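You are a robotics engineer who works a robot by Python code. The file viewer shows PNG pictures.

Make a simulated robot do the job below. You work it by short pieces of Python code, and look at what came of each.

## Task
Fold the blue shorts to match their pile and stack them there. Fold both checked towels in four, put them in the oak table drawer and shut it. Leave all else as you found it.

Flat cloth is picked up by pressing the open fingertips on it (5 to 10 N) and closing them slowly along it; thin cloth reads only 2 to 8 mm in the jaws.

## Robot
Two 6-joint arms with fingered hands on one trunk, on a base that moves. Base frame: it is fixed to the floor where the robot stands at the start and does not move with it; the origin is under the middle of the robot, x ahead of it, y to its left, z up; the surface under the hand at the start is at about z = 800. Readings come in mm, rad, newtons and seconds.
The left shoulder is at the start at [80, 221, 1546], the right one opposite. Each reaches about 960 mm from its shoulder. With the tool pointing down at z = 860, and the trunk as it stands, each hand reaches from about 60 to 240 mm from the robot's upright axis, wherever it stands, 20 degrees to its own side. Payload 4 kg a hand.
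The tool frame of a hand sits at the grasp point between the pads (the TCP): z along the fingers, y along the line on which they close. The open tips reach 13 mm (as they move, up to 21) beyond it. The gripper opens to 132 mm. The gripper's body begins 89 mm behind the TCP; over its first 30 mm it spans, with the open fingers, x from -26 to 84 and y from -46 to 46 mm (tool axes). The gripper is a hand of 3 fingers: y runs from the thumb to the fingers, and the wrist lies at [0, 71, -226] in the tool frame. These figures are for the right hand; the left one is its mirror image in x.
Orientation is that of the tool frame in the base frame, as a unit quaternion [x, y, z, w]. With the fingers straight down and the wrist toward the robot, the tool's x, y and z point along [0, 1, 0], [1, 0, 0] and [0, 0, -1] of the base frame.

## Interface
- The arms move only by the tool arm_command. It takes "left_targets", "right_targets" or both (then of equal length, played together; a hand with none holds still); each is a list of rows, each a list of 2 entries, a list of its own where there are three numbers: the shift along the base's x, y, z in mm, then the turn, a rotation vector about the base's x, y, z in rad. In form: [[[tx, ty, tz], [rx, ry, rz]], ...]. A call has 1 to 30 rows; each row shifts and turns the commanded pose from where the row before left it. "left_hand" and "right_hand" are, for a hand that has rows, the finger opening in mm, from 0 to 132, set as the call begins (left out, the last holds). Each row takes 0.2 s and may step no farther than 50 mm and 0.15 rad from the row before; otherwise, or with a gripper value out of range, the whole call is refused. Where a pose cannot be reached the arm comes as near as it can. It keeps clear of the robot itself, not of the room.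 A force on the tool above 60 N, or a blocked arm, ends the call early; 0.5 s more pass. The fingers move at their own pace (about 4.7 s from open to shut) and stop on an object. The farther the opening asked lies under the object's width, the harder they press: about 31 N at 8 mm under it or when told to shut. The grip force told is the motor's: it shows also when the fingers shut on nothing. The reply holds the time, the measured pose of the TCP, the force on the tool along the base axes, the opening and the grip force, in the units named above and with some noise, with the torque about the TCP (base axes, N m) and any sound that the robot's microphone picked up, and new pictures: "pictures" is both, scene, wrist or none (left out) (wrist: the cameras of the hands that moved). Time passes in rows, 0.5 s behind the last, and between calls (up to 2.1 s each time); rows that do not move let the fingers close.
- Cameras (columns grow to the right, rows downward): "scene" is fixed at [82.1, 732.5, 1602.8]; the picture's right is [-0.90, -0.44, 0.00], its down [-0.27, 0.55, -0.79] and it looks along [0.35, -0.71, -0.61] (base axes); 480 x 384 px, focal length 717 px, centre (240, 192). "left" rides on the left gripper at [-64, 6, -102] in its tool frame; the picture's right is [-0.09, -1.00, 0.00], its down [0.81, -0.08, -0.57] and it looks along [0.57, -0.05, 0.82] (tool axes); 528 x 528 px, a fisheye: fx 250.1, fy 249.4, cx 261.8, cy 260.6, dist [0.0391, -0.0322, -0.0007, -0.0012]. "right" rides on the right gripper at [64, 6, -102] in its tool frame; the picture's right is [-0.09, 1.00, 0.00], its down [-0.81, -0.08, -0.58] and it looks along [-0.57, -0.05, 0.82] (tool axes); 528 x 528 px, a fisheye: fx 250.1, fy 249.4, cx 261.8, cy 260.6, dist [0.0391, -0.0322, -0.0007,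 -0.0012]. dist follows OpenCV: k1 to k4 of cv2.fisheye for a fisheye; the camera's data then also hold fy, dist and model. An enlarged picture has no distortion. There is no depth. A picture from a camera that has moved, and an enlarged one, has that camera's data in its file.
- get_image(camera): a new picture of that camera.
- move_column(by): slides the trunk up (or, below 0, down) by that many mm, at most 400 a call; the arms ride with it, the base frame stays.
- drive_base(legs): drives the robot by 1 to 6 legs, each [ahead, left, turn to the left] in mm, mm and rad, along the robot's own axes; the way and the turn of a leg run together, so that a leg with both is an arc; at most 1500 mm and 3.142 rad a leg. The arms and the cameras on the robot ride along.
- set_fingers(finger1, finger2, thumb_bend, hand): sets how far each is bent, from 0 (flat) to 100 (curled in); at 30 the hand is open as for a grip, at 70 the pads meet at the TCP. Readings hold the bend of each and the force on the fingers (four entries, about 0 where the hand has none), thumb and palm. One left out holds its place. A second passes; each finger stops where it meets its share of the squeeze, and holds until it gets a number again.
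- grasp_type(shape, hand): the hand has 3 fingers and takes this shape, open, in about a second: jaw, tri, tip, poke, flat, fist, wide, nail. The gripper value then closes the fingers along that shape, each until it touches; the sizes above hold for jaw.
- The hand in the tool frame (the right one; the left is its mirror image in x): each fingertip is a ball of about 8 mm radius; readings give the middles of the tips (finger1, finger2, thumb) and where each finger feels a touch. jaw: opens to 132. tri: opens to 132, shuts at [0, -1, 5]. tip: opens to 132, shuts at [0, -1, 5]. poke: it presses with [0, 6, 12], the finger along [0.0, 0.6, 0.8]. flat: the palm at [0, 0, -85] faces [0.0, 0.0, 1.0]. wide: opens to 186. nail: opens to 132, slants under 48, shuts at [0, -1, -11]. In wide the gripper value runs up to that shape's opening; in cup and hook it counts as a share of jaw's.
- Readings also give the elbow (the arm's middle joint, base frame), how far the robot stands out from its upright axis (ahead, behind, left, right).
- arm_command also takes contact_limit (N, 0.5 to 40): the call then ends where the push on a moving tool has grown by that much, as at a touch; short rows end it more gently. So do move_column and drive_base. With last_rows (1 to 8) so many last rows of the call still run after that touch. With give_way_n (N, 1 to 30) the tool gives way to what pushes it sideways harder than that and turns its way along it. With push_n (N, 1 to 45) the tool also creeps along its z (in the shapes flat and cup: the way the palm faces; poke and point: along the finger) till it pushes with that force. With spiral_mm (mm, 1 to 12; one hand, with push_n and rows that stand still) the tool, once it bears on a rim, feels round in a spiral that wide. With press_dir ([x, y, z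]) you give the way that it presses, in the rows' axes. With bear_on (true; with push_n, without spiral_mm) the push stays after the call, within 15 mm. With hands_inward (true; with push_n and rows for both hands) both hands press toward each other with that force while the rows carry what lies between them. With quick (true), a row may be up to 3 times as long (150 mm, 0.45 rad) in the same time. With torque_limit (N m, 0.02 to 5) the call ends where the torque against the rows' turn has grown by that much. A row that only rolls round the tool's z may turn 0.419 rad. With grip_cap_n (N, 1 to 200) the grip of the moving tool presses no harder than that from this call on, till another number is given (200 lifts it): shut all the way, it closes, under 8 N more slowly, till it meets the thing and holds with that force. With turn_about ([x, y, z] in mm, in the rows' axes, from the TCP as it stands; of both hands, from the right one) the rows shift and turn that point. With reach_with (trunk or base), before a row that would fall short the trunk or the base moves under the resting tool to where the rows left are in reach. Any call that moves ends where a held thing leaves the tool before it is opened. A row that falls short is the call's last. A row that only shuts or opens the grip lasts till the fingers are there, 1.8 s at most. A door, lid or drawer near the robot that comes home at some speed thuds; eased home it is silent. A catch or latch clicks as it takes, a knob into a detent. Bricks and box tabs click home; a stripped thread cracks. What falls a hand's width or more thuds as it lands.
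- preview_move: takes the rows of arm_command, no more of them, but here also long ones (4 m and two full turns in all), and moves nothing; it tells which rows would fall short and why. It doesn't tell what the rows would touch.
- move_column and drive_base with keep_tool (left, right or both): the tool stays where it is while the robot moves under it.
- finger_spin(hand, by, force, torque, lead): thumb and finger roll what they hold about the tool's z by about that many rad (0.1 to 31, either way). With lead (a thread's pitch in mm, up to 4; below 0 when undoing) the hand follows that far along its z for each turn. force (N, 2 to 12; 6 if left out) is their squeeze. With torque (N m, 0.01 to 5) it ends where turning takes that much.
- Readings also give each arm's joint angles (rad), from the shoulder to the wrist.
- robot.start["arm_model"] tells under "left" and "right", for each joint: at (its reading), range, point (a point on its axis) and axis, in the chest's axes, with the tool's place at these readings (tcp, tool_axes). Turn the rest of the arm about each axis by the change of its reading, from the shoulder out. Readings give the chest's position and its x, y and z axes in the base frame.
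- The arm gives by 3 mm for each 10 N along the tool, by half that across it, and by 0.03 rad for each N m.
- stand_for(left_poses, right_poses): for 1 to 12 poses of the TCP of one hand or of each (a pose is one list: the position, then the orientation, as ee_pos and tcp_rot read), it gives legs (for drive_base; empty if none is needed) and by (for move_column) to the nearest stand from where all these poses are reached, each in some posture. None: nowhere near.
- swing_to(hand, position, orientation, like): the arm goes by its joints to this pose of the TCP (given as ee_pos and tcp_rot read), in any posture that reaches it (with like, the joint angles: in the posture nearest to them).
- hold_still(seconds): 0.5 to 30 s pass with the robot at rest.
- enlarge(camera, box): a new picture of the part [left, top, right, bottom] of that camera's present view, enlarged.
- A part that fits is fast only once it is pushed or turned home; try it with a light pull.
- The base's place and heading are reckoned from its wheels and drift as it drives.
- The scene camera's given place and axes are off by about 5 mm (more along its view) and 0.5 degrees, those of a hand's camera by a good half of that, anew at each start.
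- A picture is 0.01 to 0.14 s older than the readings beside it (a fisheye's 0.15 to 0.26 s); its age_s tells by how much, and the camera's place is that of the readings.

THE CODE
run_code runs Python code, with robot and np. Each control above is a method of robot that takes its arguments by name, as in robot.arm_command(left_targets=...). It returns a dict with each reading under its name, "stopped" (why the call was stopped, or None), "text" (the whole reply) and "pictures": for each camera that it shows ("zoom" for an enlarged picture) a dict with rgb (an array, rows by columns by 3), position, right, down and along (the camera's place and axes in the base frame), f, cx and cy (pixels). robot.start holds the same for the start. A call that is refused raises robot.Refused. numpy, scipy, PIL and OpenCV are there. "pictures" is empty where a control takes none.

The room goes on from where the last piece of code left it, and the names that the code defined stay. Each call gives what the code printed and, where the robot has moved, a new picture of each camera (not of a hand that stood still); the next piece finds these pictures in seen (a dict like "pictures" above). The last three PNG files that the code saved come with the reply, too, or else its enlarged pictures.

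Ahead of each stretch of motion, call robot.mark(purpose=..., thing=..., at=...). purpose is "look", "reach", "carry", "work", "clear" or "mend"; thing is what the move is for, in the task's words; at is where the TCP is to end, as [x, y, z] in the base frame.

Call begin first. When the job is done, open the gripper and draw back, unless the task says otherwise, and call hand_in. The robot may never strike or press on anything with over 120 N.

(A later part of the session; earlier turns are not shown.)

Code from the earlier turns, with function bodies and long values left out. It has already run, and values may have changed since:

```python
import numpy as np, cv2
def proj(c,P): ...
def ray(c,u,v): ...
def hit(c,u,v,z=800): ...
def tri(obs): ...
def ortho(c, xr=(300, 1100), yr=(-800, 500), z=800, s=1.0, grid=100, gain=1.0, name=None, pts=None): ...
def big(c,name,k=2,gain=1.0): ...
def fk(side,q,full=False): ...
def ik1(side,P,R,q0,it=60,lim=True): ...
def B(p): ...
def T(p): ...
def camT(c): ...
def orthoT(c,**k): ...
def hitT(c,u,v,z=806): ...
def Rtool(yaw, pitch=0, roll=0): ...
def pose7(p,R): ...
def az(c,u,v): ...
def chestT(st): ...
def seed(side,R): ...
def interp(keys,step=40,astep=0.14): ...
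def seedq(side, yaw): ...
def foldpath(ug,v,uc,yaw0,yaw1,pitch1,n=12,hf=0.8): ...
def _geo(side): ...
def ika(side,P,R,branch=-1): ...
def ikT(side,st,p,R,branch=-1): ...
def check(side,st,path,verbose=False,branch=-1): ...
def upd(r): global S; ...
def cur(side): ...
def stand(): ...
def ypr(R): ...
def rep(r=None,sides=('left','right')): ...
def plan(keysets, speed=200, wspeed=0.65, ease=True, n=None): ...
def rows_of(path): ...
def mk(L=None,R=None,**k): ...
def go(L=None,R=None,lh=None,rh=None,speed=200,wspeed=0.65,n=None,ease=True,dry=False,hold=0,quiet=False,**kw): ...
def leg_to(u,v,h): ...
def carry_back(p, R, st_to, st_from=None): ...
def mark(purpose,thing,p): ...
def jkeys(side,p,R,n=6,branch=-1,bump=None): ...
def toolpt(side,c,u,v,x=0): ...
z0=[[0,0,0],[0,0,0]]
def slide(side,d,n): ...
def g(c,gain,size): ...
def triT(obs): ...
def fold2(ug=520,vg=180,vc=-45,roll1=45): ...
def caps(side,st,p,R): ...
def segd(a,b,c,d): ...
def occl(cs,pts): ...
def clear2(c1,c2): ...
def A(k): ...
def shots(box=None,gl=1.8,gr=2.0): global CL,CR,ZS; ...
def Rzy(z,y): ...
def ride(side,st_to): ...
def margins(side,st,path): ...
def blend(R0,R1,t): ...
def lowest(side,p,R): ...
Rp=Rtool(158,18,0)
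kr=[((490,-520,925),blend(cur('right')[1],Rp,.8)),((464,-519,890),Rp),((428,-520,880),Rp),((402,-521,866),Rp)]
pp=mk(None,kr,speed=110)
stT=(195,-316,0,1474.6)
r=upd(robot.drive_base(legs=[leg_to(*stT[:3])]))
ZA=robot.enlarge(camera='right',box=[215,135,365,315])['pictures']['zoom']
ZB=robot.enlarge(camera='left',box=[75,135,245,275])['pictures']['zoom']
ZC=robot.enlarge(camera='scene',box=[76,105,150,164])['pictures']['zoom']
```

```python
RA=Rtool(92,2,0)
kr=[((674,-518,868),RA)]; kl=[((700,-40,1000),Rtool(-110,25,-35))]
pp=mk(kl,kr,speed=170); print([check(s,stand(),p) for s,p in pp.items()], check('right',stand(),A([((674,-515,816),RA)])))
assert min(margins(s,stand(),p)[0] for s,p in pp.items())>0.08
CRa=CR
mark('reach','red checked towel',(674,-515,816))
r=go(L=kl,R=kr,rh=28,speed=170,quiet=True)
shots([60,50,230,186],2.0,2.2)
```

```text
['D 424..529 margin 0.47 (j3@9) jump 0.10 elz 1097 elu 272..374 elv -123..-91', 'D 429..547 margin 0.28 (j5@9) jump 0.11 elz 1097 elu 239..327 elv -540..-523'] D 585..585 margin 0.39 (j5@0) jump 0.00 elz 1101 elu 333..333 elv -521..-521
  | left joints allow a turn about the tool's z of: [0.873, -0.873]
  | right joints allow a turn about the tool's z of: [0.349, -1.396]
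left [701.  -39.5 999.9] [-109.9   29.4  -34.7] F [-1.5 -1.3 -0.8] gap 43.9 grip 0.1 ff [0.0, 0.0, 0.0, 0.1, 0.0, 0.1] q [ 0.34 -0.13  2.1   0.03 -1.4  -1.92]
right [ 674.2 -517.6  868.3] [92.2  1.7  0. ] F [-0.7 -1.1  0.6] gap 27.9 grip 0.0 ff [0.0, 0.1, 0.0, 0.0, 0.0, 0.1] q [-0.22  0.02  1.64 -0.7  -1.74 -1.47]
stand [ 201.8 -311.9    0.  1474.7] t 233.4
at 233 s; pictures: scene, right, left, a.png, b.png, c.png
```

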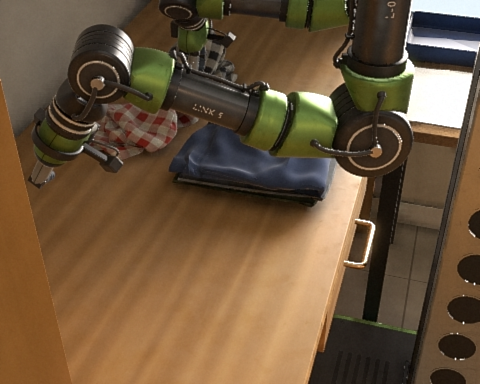

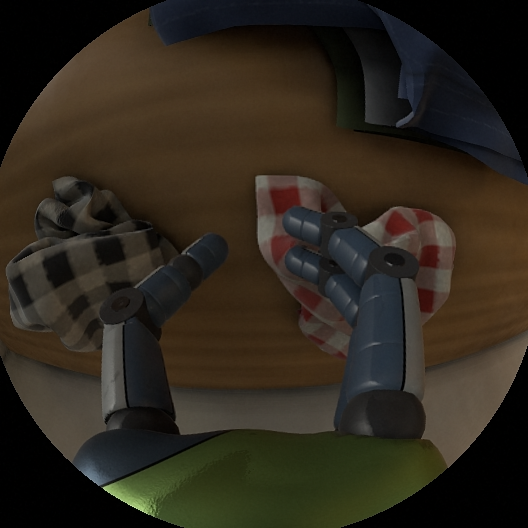

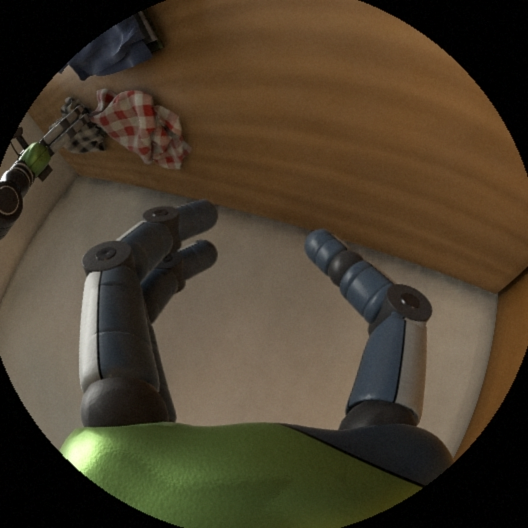

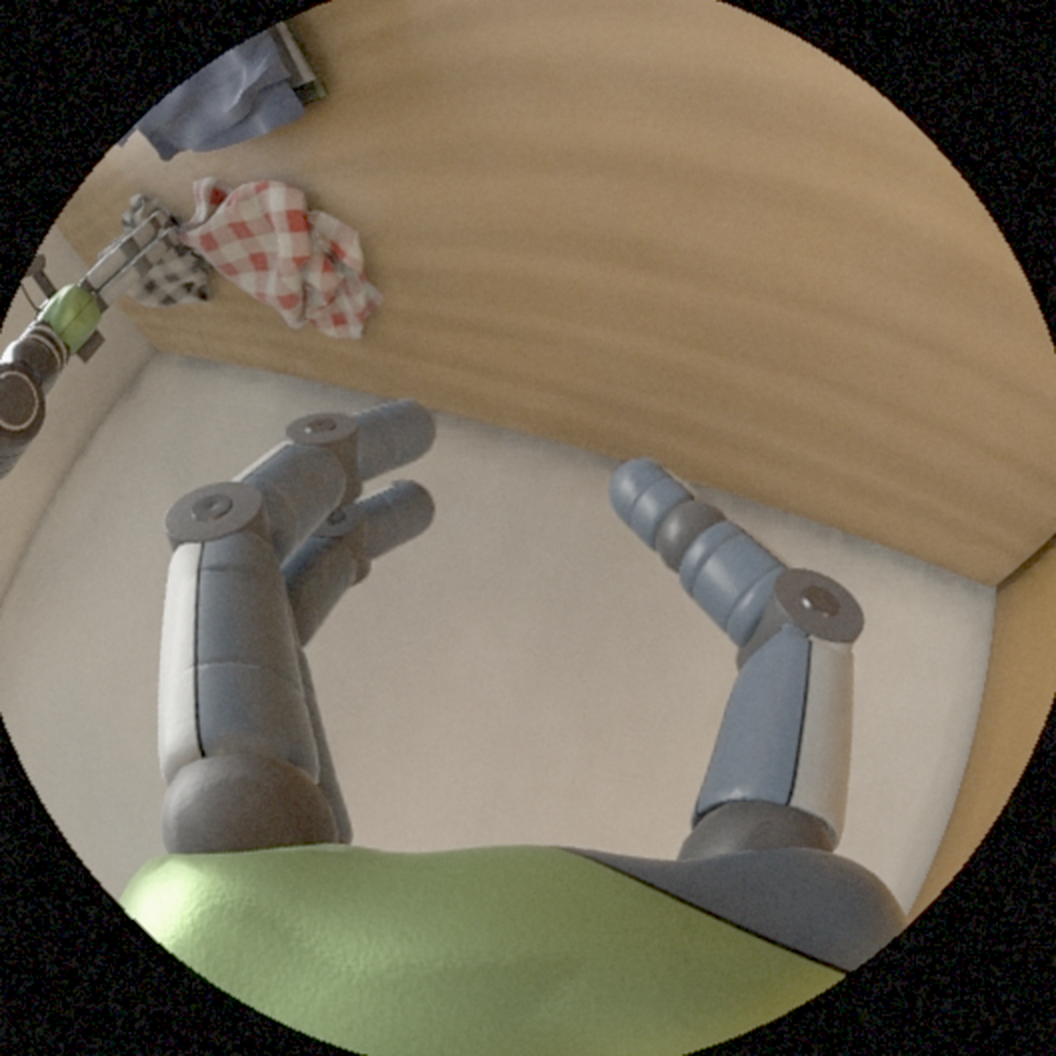

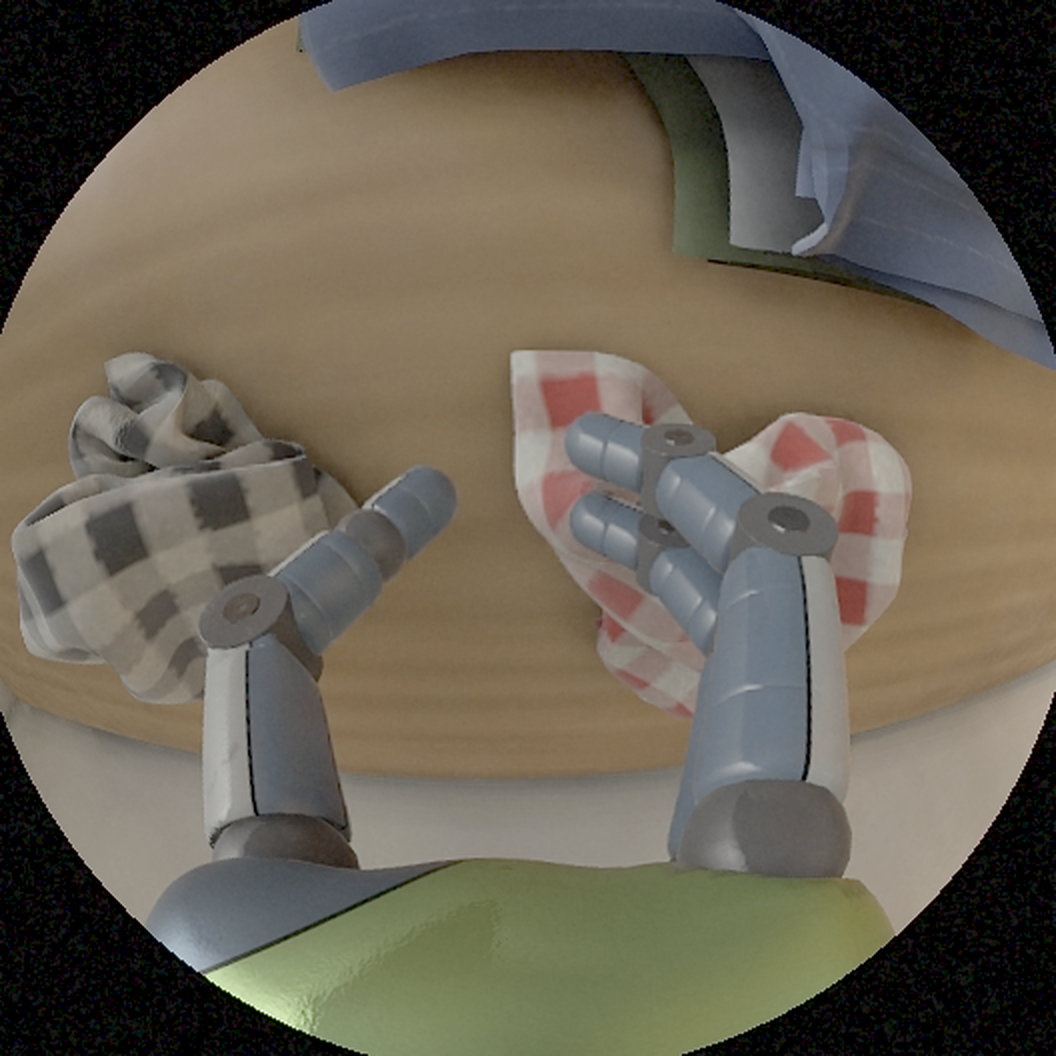

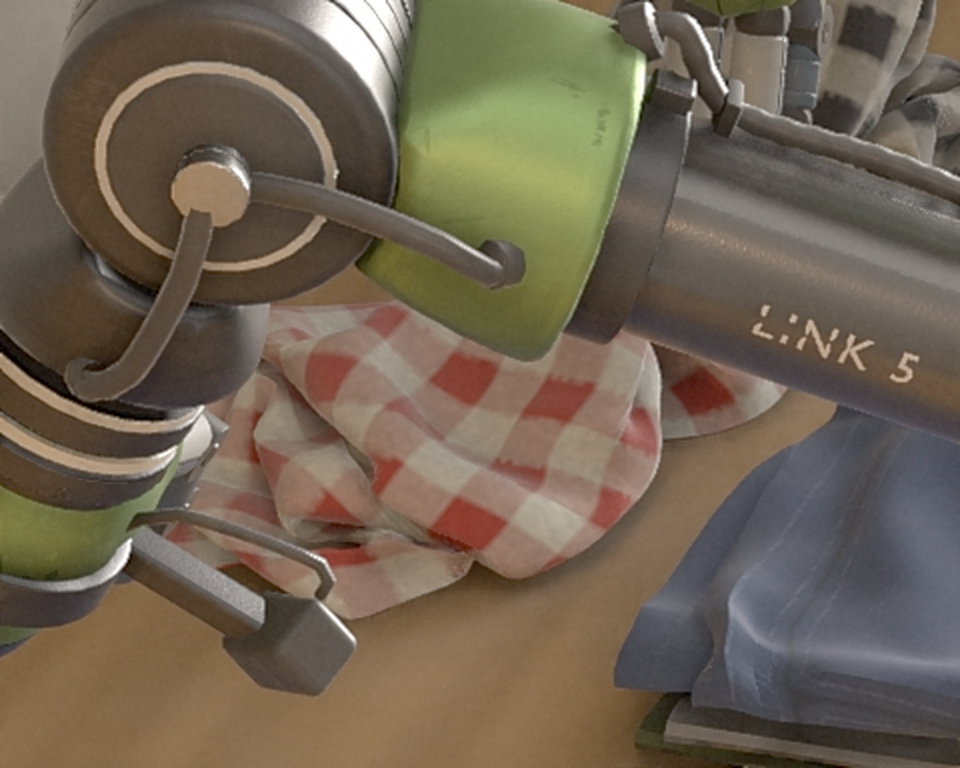

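```python
pA,res=triT([(CRa,610/2,300/2),(CR,512/2,351/2)]); print(pA,res)
print('red cell',triT([(ZA,592/2,228/2),(CR,541/2,377/2)]),triT([(ZA,540/2,310/2),(CR,548/2,428/2)]),triT([(ZA,666/2,290/2),(CR,595/2,373/2)]))
print('edge1',triT([(ZA,470/2,265/2),(CR,515/2,425/2)]))
```

```text
[ 657.7 -519.9  806.8] [0.5 0.5]
red cell (array([ 664.7, -510.6,  816. ]), array([1.1, 1.1])) (array([ 677.2, -509.2,  827.7]), array([1., 1.])) (array([ 662.2, -494. ,  818.8]), array([0.3, 0.3]))
edge1 (array([ 684.7, -519.6,  811.8]), array([2.5, 2.5]))
at 233 s; pictures: none, as the robot has not moved
```

```python
mark('reach','red checked towel',(673,-508,815))
r=go(R=[((673,-511,818),Rtool(92,0,0))],speed=120,quiet=True)
r=upd(robot.arm_command(right_targets=[z0]*3,push_n=6)); rep(r,('right',))
r=upd(robot.arm_command(right_targets=slide('right',6,5)+[z0]*2,right_hand=0,push_n=6)); rep(r,('right',))
ZA2=robot.enlarge(camera='right',box=[180,150,350,320])['pictures']['zoom']; big(ZA2,'a.png',2,2.3)
st=stand()
for p in [(760,-330,1100),(740,-250,1250),(720,-230,1330)]:
    for R in [Rtool(92,30,20),Rtool(92,50,25),Rtool(92,65,30),Rtool(120,55,20),Rtool(140,50,20)]:
        print(p,ypr(R),check('right',st,A([(p,R)])))
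```

```text
| right joints allow a turn about the tool's z of: [0.698, -1.396]
right [ 673.  -511.5  818.5] [91.7  0.4 -0.1] F [-0.2 -0.4  0.7] gap 27.9 grip 0.0 ff [0.0, 0.0, 0.0, 0.1, 0.0, 0.0] q [-0.23  0.05  1.46 -0.69 -1.65 -1.37]
stand [ 201.8 -311.9    0.  1474.7] t 234.7
  | right joints allow a turn about the tool's z of: [0.698, -1.396]
right [ 672.8 -511.1  815.7] [91.7  0.4 -0.1] F [-1.   0.4  3.3] gap 27.9 grip 0.0 ff [0.0, 0.0, 0.1, 0.0, 0.0, 0.0] q [-0.23  0.05  1.46 -0.69 -1.64 -1.37]
stand [ 201.8 -311.9    0.  1474.8] t 235.6
  | right joints allow a turn about the tool's z of: [0.698, -1.396]
right [ 673.3 -505.5  815. ] [91.7  0.5 -0. ] F [-0.8 -0.3  4.8] gap 0.0 grip 30.9 ff [0.1, 0.0, 0.0, 0.0, 0.0, 0.0] q [-0.25  0.05  1.45 -0.68 -1.65 -1.35]
stand [ 201.8 -311.9    0.  1474.7] t 237.8
(760, -330, 1100) [91.8 31.6 20. ] D 449..449 margin 0.03 (j5@0) jump 0.00 elz 1120 elu 392..392 elv -471..-471
(760, -330, 1100) [91.4 52.7 25. ] D 426..426 margin 0.29 (j5@0) jump 0.00 elz 1103 elu 332..332 elv -499..-499
(760, -330, 1100) [91. 68. 30.] D 435..435 margin 0.45 (j5@0) jump 0.00 elz 1098 elu 301..301 elv -517..-517
(760, -330, 1100) [106.7  56.7  20. ] D 440..440 margin 0.52 (j3@0) jump 0.00 elz 1099 elu 305..305 elv -513..-513
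(760, -330, 1100) [121.5  51.7  20. ] D 432..432 margin 0.50 (j3@0) jump 0.00 elz 1098 elu 295..295 elv -522..-522
(740, -250, 1250) [91.8 31.6 20. ] D 446..446 margin -0.31 (j5@0) jump 0.00 elz 1182 elu 464..464 elv -382..-382
(740, -250, 1250) [91.4 52.7 25. ] D 409..409 margin -0.09 (j5@0) jump 0.00 elz 1145 elu 409..409 elv -403..-403
(740, -250, 1250) [91. 68. 30.] D 406..406 margin 0.07 (j5@0) jump 0.00 elz 1126 elu 374..374 elv -424..-424
(740, -250, 1250) [106.7  56.7  20. ] D 413..413 margin 0.27 (j5@0) jump 0.00 elz 1128 elu 375..375 elv -419..-419
(740, -250, 1250) [121.5  51.7  20. ] D 400..400 margin 0.39 (j3@0) jump 0.00 elz 1123 elu 370..370 elv -430..-430
(720, -230, 1330) [91.8 31.6 20. ] D 448..448 margin -0.44 (j5@0) jump 0.00 elz 1230 elu 490..490 elv -337..-337
(720, -230, 1330) [91.4 52.7 25. ] D 406..406 margin -0.22 (j5@0) jump 0.00 elz 1186 elu 438..438 elv -350..-350
(720, -230, 1330) [91. 68. 30.] D 396..396 margin -0.06 (j5@0) jump 0.00 elz 1158 elu 402..402 elv -368..-368
(720, -230, 1330) [106.7  56.7  20. ] D 403..403 margin 0.16 (j5@0) jump 0.00 elz 1160 elu 401..401 elv -364..-364
(720, -230, 1330) [121.5  51.7  20. ] D 389..389 margin 0.33 (j5@0) jump 0.00 elz 1154 elu 399..399 elv -374..-374
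at 238 s; pictures: scene, right, a.png
```

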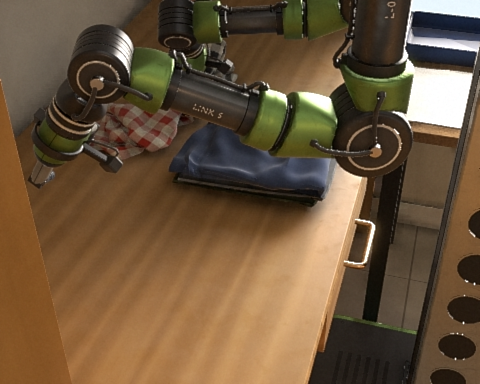

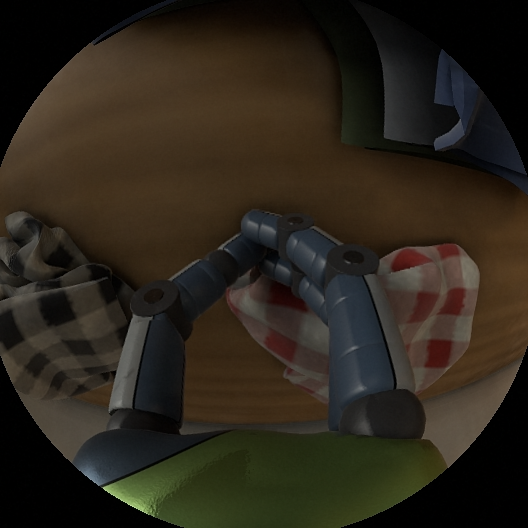

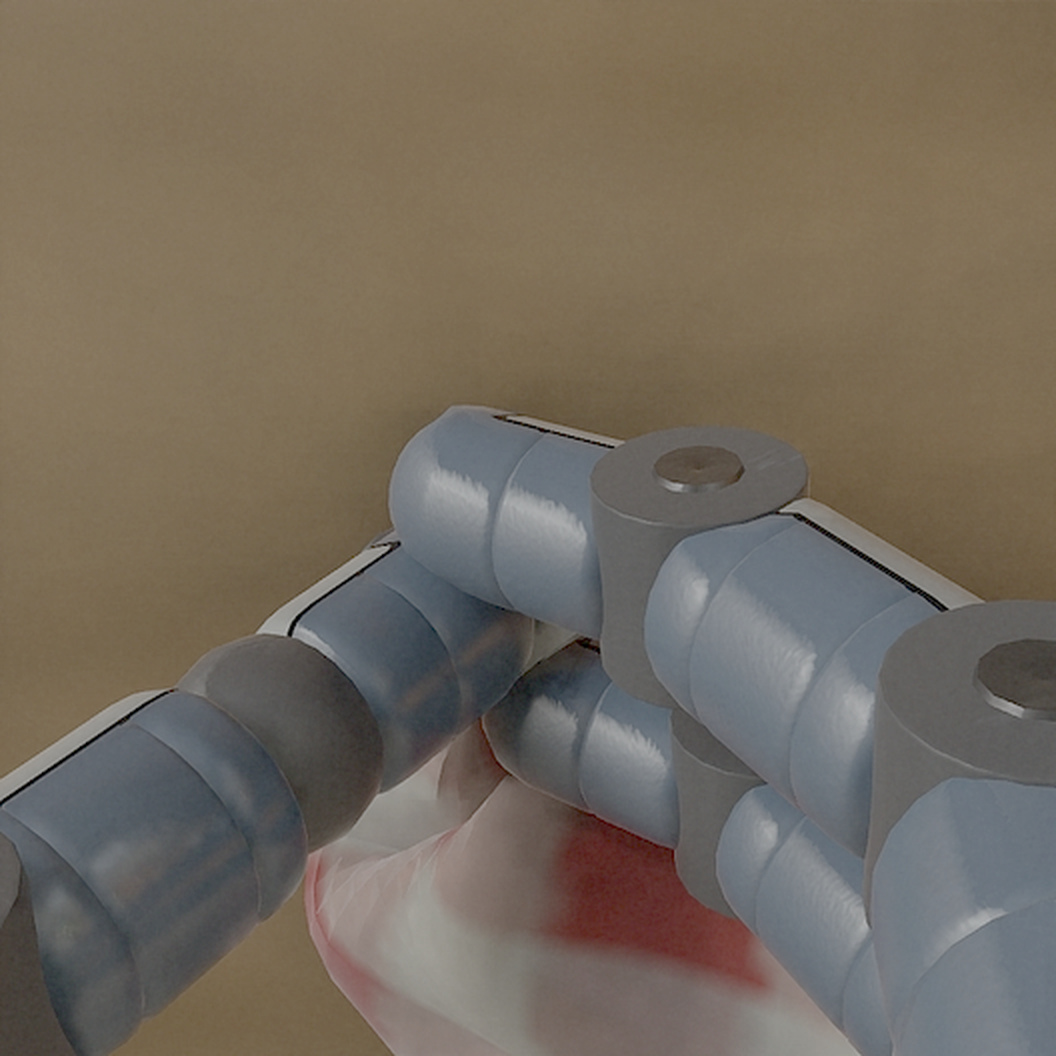

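```python
mark('carry','red checked towel',(730,-250,1300))
r=go(R=[((690,-490,880),Rtool(96,6,3)),((725,-440,980),Rtool(108,20,10))],speed=150,quiet=True)
shots([40,0,300,208],2.0,2.2)
```

```text
| right joints allow a turn about the tool's z of: [0.524, -1.222]
right [ 724.4 -440.1  978.8] [106.9  20.2  10. ] F [-0.3 -1.1  1. ] gap 0.0 grip 31.3 ff [0.0, 0.0, 0.0, 0.0, 0.0, 0.0] q [-0.34 -0.01  1.97 -0.66 -1.61 -1.52]
stand [ 201.8 -311.9    0.  1474.7] t 240.2
at 241 s; pictures: scene, right, a.png, b.png, c.png
```

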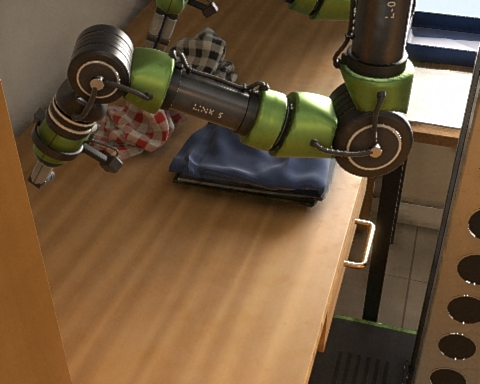

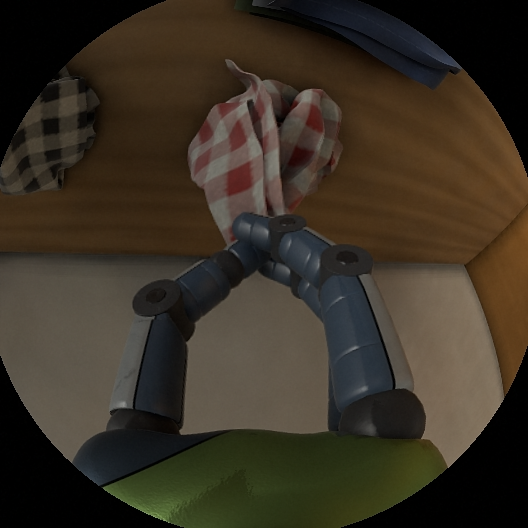

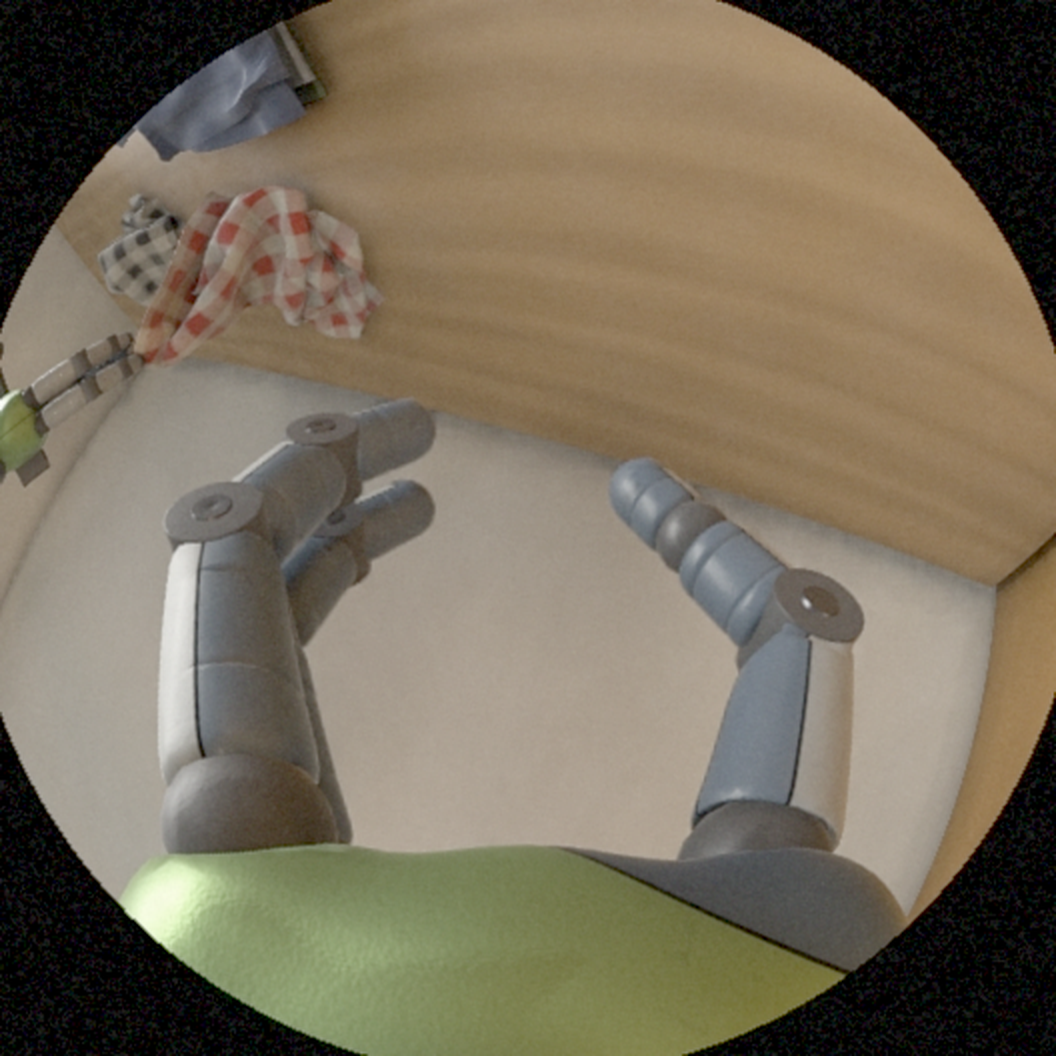

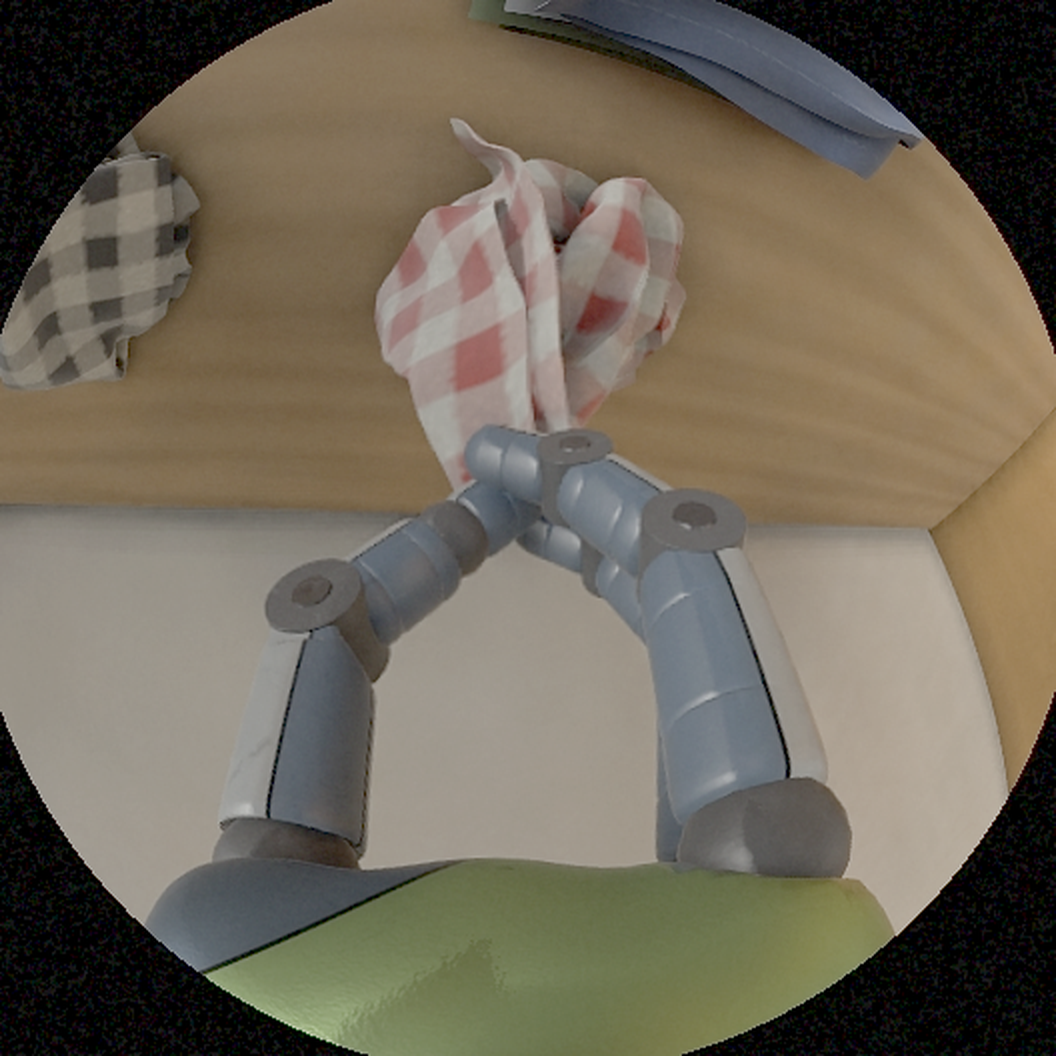

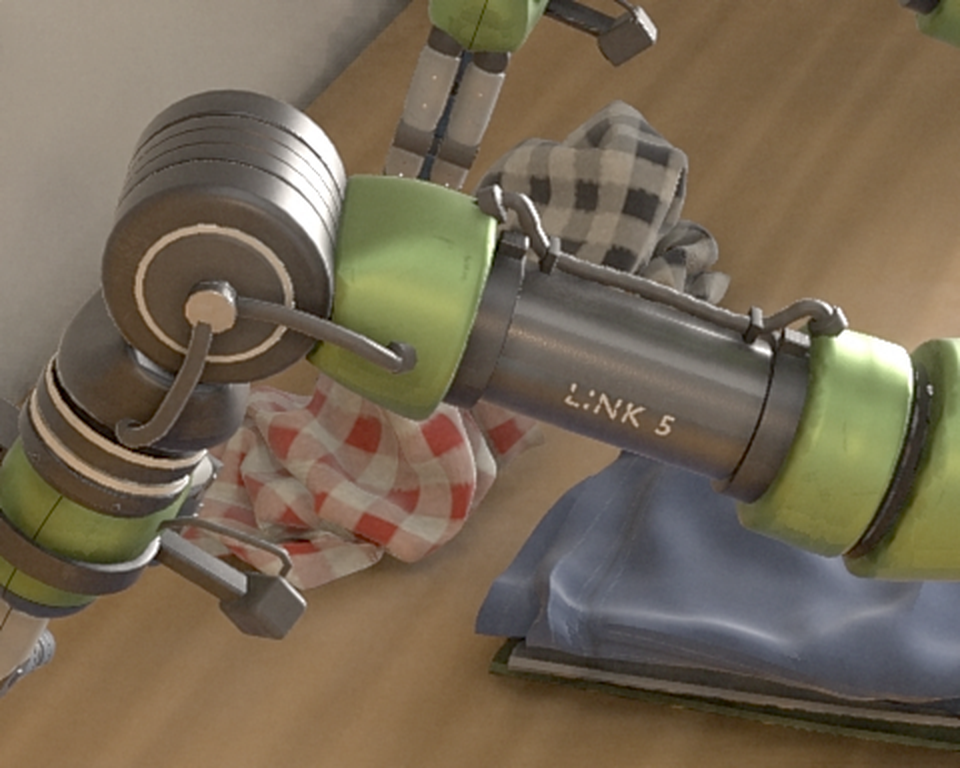

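```python
kr=[((755,-370,1120),Rtool(118,36,16)),((745,-290,1290),Rtool(128,52,20))]
pp=mk(None,kr,speed=200); print(check('right',stand(),pp['right']), min(clear2(caps('left',stand(),*cur('left')),caps('right',stand(),*b)) for b in pp['right']))
assert margins('right',stand(),pp['right'])[0]>0.1
r=go(R=kr,speed=200,quiet=True,hold=3)
shots([20,0,280,208],2.0,2.2)
```

```text
D 373..464 margin 0.30 (j3@10) jump 0.07 elz 1099 elu 315..393 elv -521..-421 210.03320119647452
  | right joints allow a turn about the tool's z of: [0.349, -1.396]
right [ 745.1 -290.4 1289.6] [113.   53.5  20. ] F [-1.1 -0.7  0. ] gap 0.0 grip 31.0 ff [0.0, 0.0, 0.0, 0.0, 0.0, 0.0] q [-0.78  0.33  2.28 -1.13 -1.7  -1.65]
stand [ 201.8 -311.9    0.  1474.7] t 244.1
at 245 s; pictures: scene, right, a.png, b.png, c.png
```

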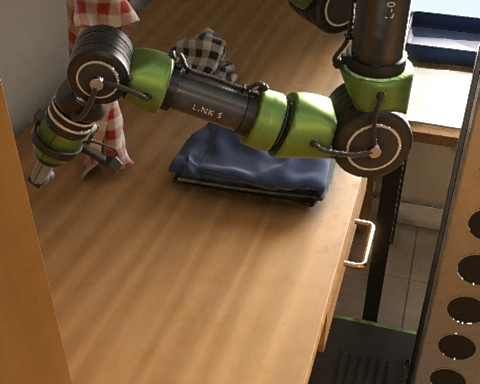

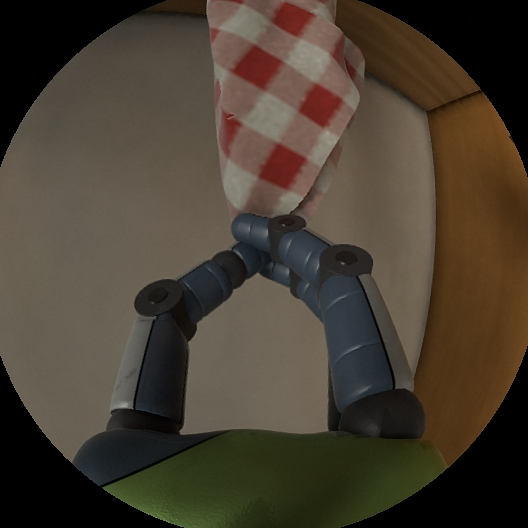

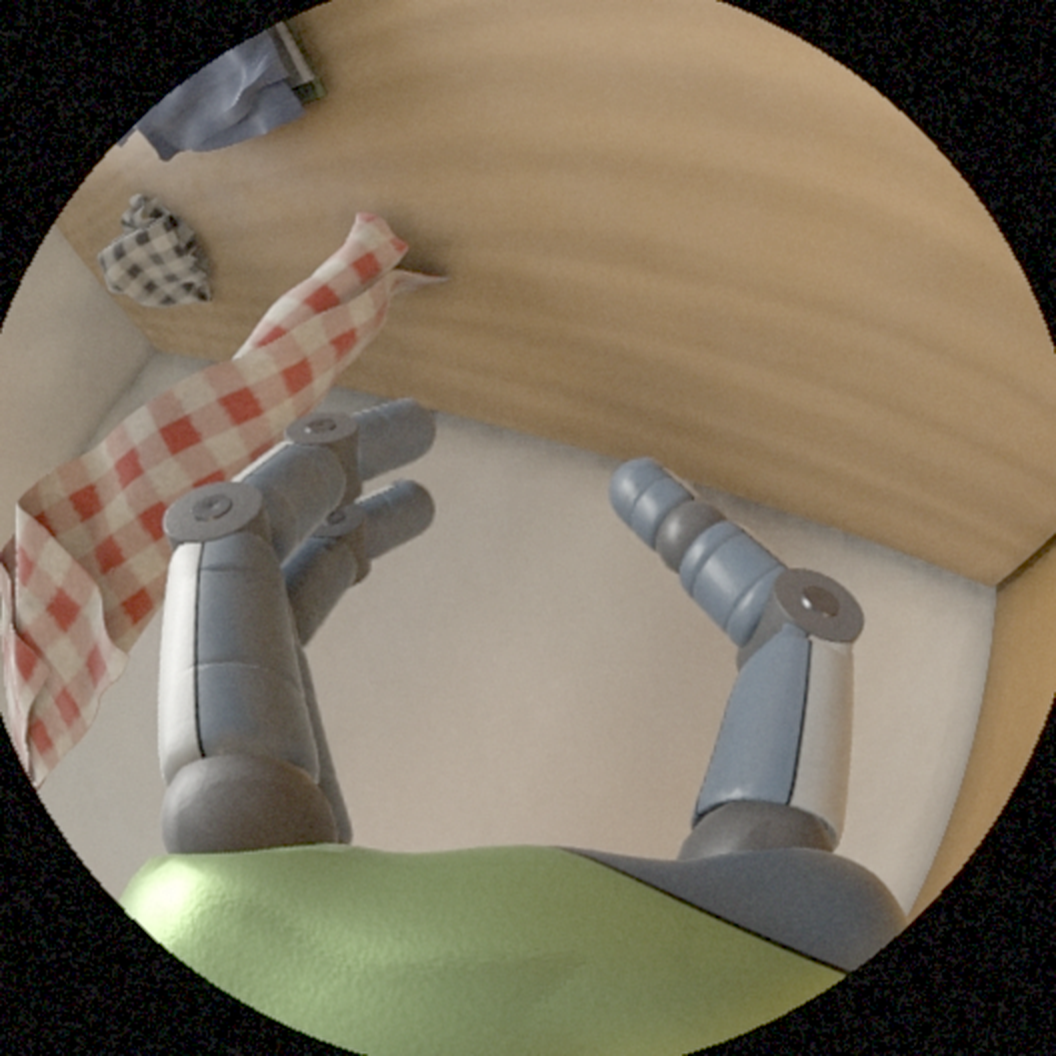

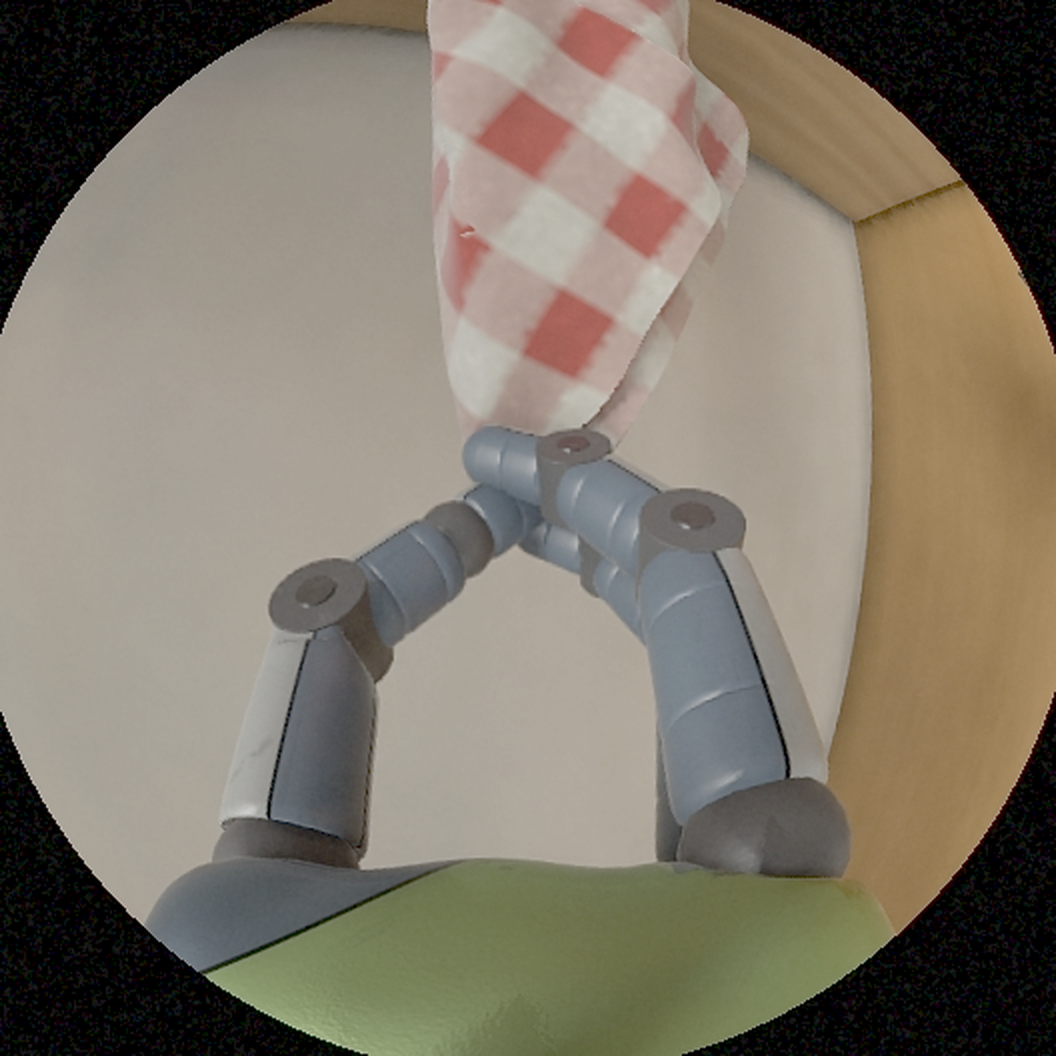

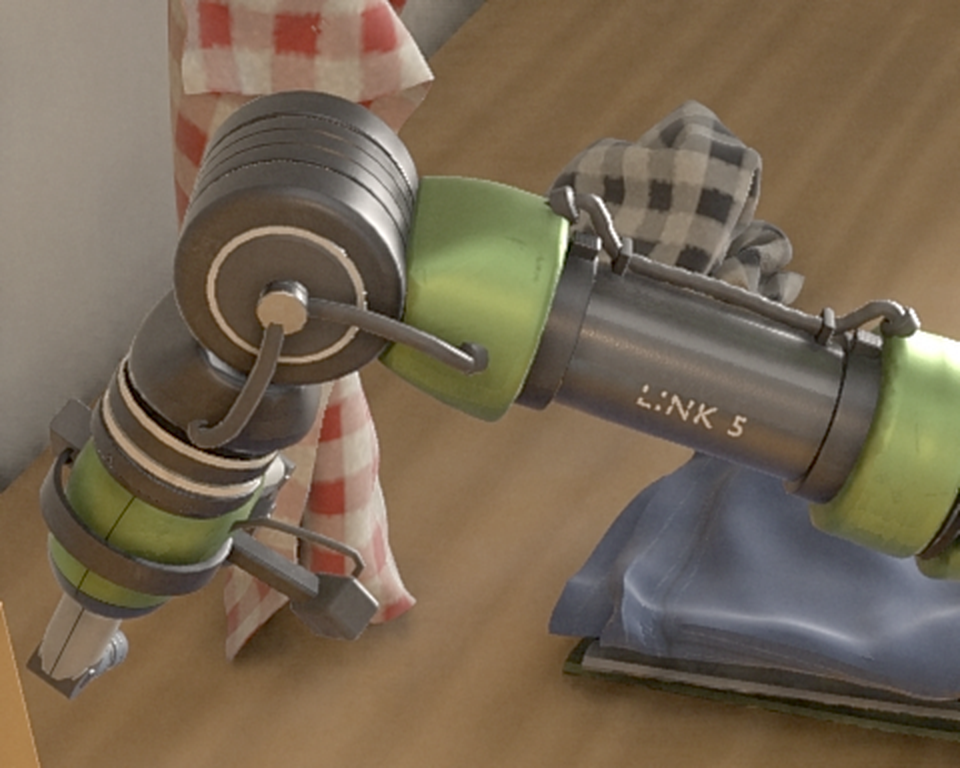

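```python
Y1=robot.enlarge(camera='left',box=[0,200,150,400])['pictures']['zoom']; big(Y1,'a.png',2,2.2)
Y2=robot.enlarge(camera='left',box=[80,90,250,260])['pictures']['zoom']; big(Y2,'b.png',2,2.2)
Y3=robot.enlarge(camera='right',box=[170,0,400,230])['pictures']['zoom']; big(Y3,'c.png',2,2.0)
print(triT([(ZS,432/2,75/2),(CL,18/2,502/2)]),triT([(ZS,185/2,95/2),(CL,127/2,655/2)]),triT([(ZS,230/2,658/2),(CL,447/2,279/2)]),triT([(ZS,415/2,602/2),(CL,360/2,213/2)]))
```

```text
(array([ 684.2, -304.3, 1107.4]), array([1., 1.])) (array([ 755. , -215. , 1128.2]), array([2.4, 2.4])) (array([ 778.9, -212.8,  827.9]), array([1.3, 1.3])) (array([ 766.1, -382.3,  744.1]), array([5.8, 5.8]))
at 246 s; pictures: a.png, b.png, c.png
```

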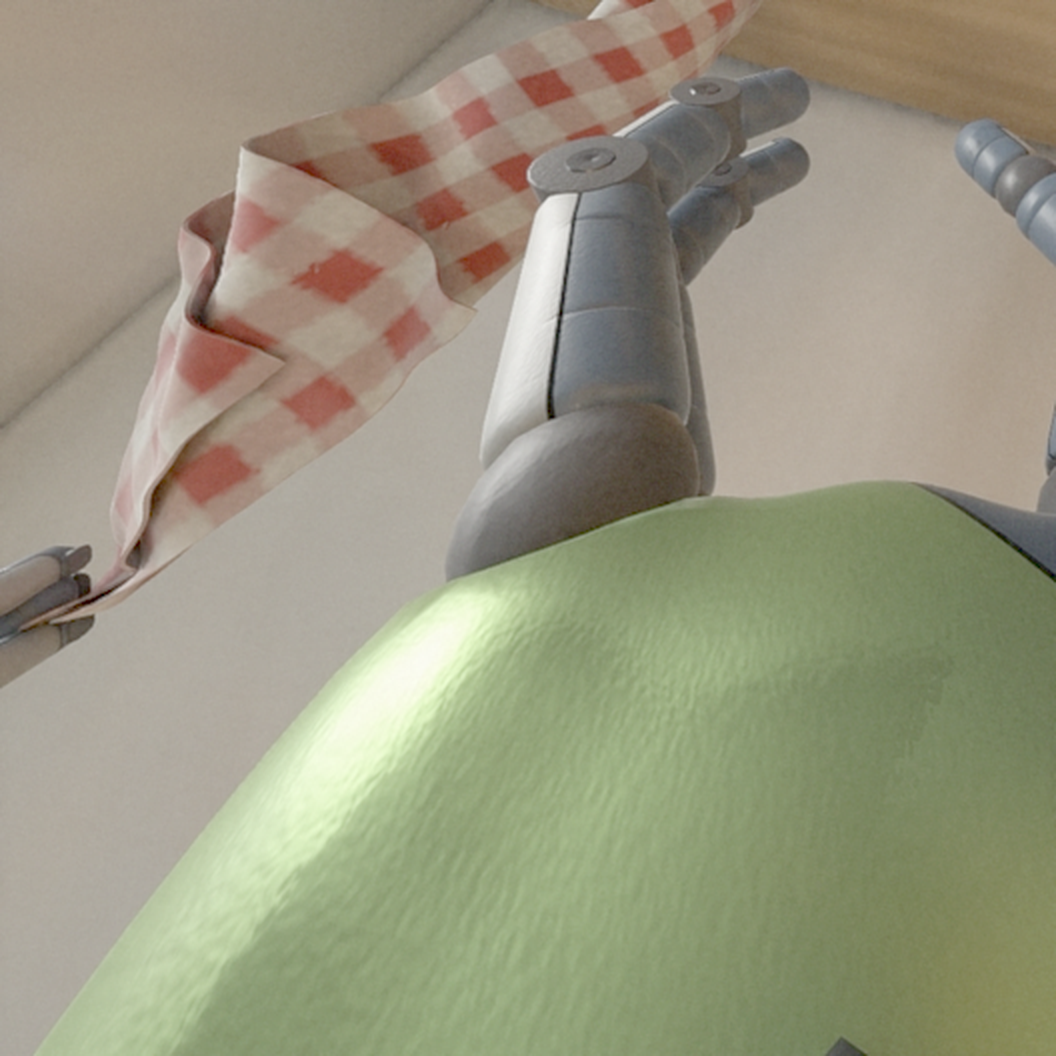

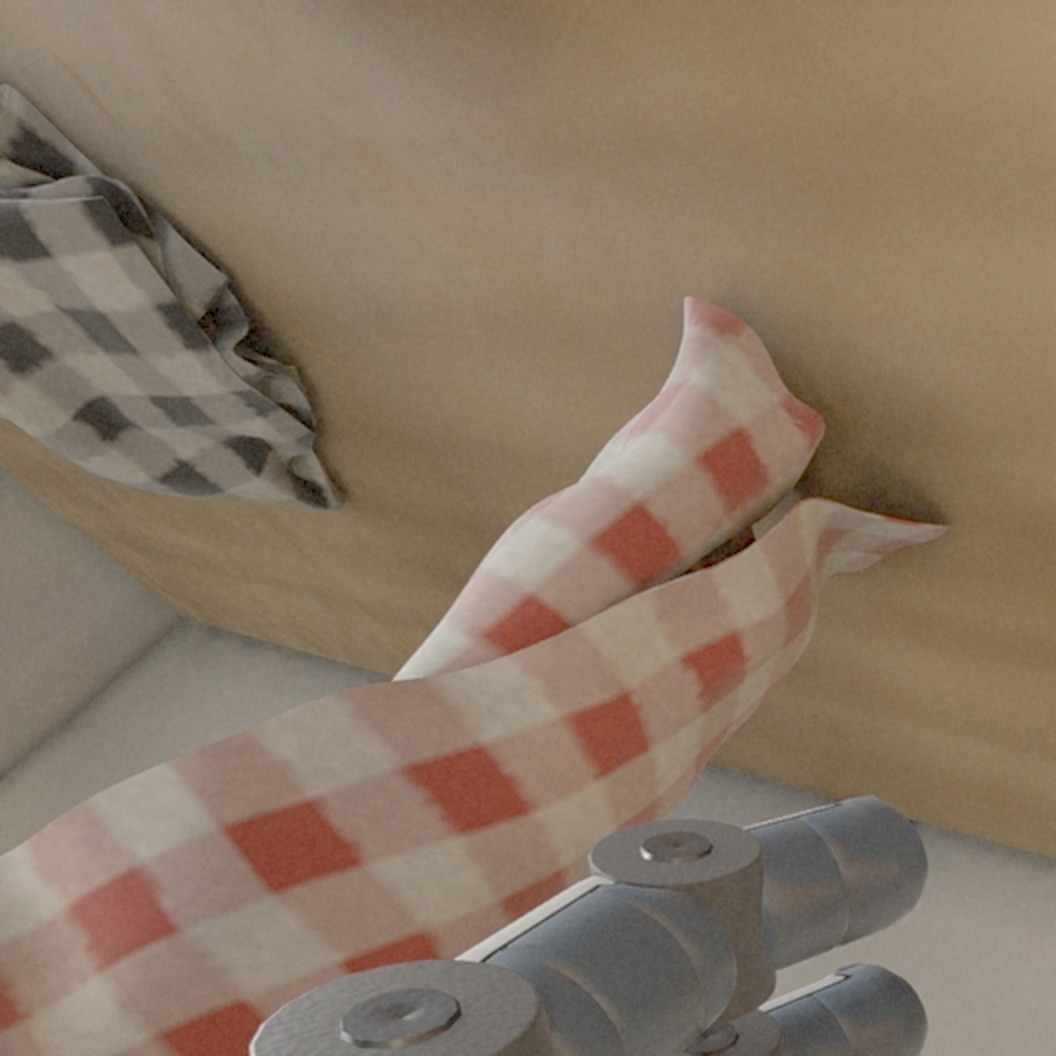

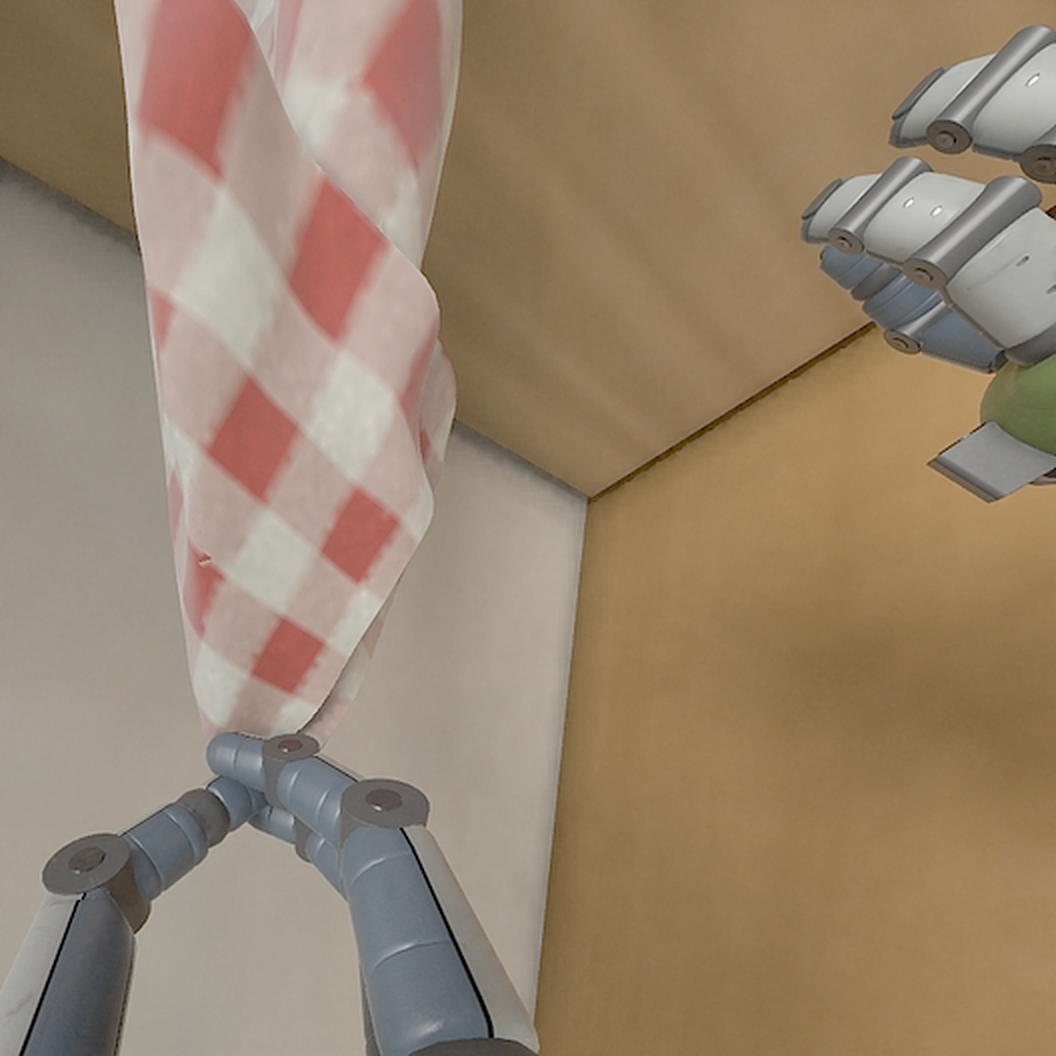

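```python
kr=[((775,-365,1215),Rtool(126,48,14)),((805,-445,1120),Rtool(124,40,8)),((835,-520,990),Rtool(122,28,0)),((850,-545,895),Rtool(120,22,0))]
kl=[((715,-60,990),Rtool(-108,22,-30)),((735,-85,970),Rtool(-106,18,-24)),((755,-110,950),Rtool(-104,14,-18)),((765,-130,935),Rtool(-102,12,-14))]
pp=mk(kl,kr,speed=200); print([check(s,stand(),p) for s,p in pp.items()], min(clear2(caps('left',stand(),*a),caps('right',stand(),*b)) for a,b in zip(pp['left'],pp['right'])))
assert min(margins(s,stand(),p)[0] for s,p in pp.items())>0.1
mark('carry','red checked towel',(850,-545,895))
r=go(L=kl,R=kr,speed=200,quiet=True)
shots([20,40,280,248],2.0,2.2)
```

```text
['D 425..528 margin 0.43 (j5@14) jump 0.05 elz 1097 elu 274..366 elv -102..-89', 'D 372..594 margin 0.30 (j3@1) jump 0.13 elz 1104 elu 347..393 elv -521..-421'] 210.705406835732
  | left joints allow a turn about the tool's z of: [1.222, -0.698]
  | right joints allow a turn about the tool's z of: [5.061, -0.873]
left [ 765.3 -131.4  935.1] [-102.1   12.7  -14.4] F [-0.9  0.5 -1.1] gap 43.9 grip 0.1 ff [0.0, 0.1, 0.0, 0.1, 0.0, 0.1] q [-0.13  0.12  1.73 -0.48 -1.57 -1.61]
right [ 850.3 -545.9  894.8] [118.   22.1  -0.2] F [-0.1 -0.4  1.4] gap 0.0 grip 31.1 ff [0.0, 0.0, 0.0, 0.0, 0.1, 0.1] q [-0.11  0.18  1.44 -0.79 -1.06 -1.66]
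stand [ 201.8 -311.9    0.  1474.7] t 250.2
at 250 s; pictures: scene, right, left, a.png, b.png, c.png
```

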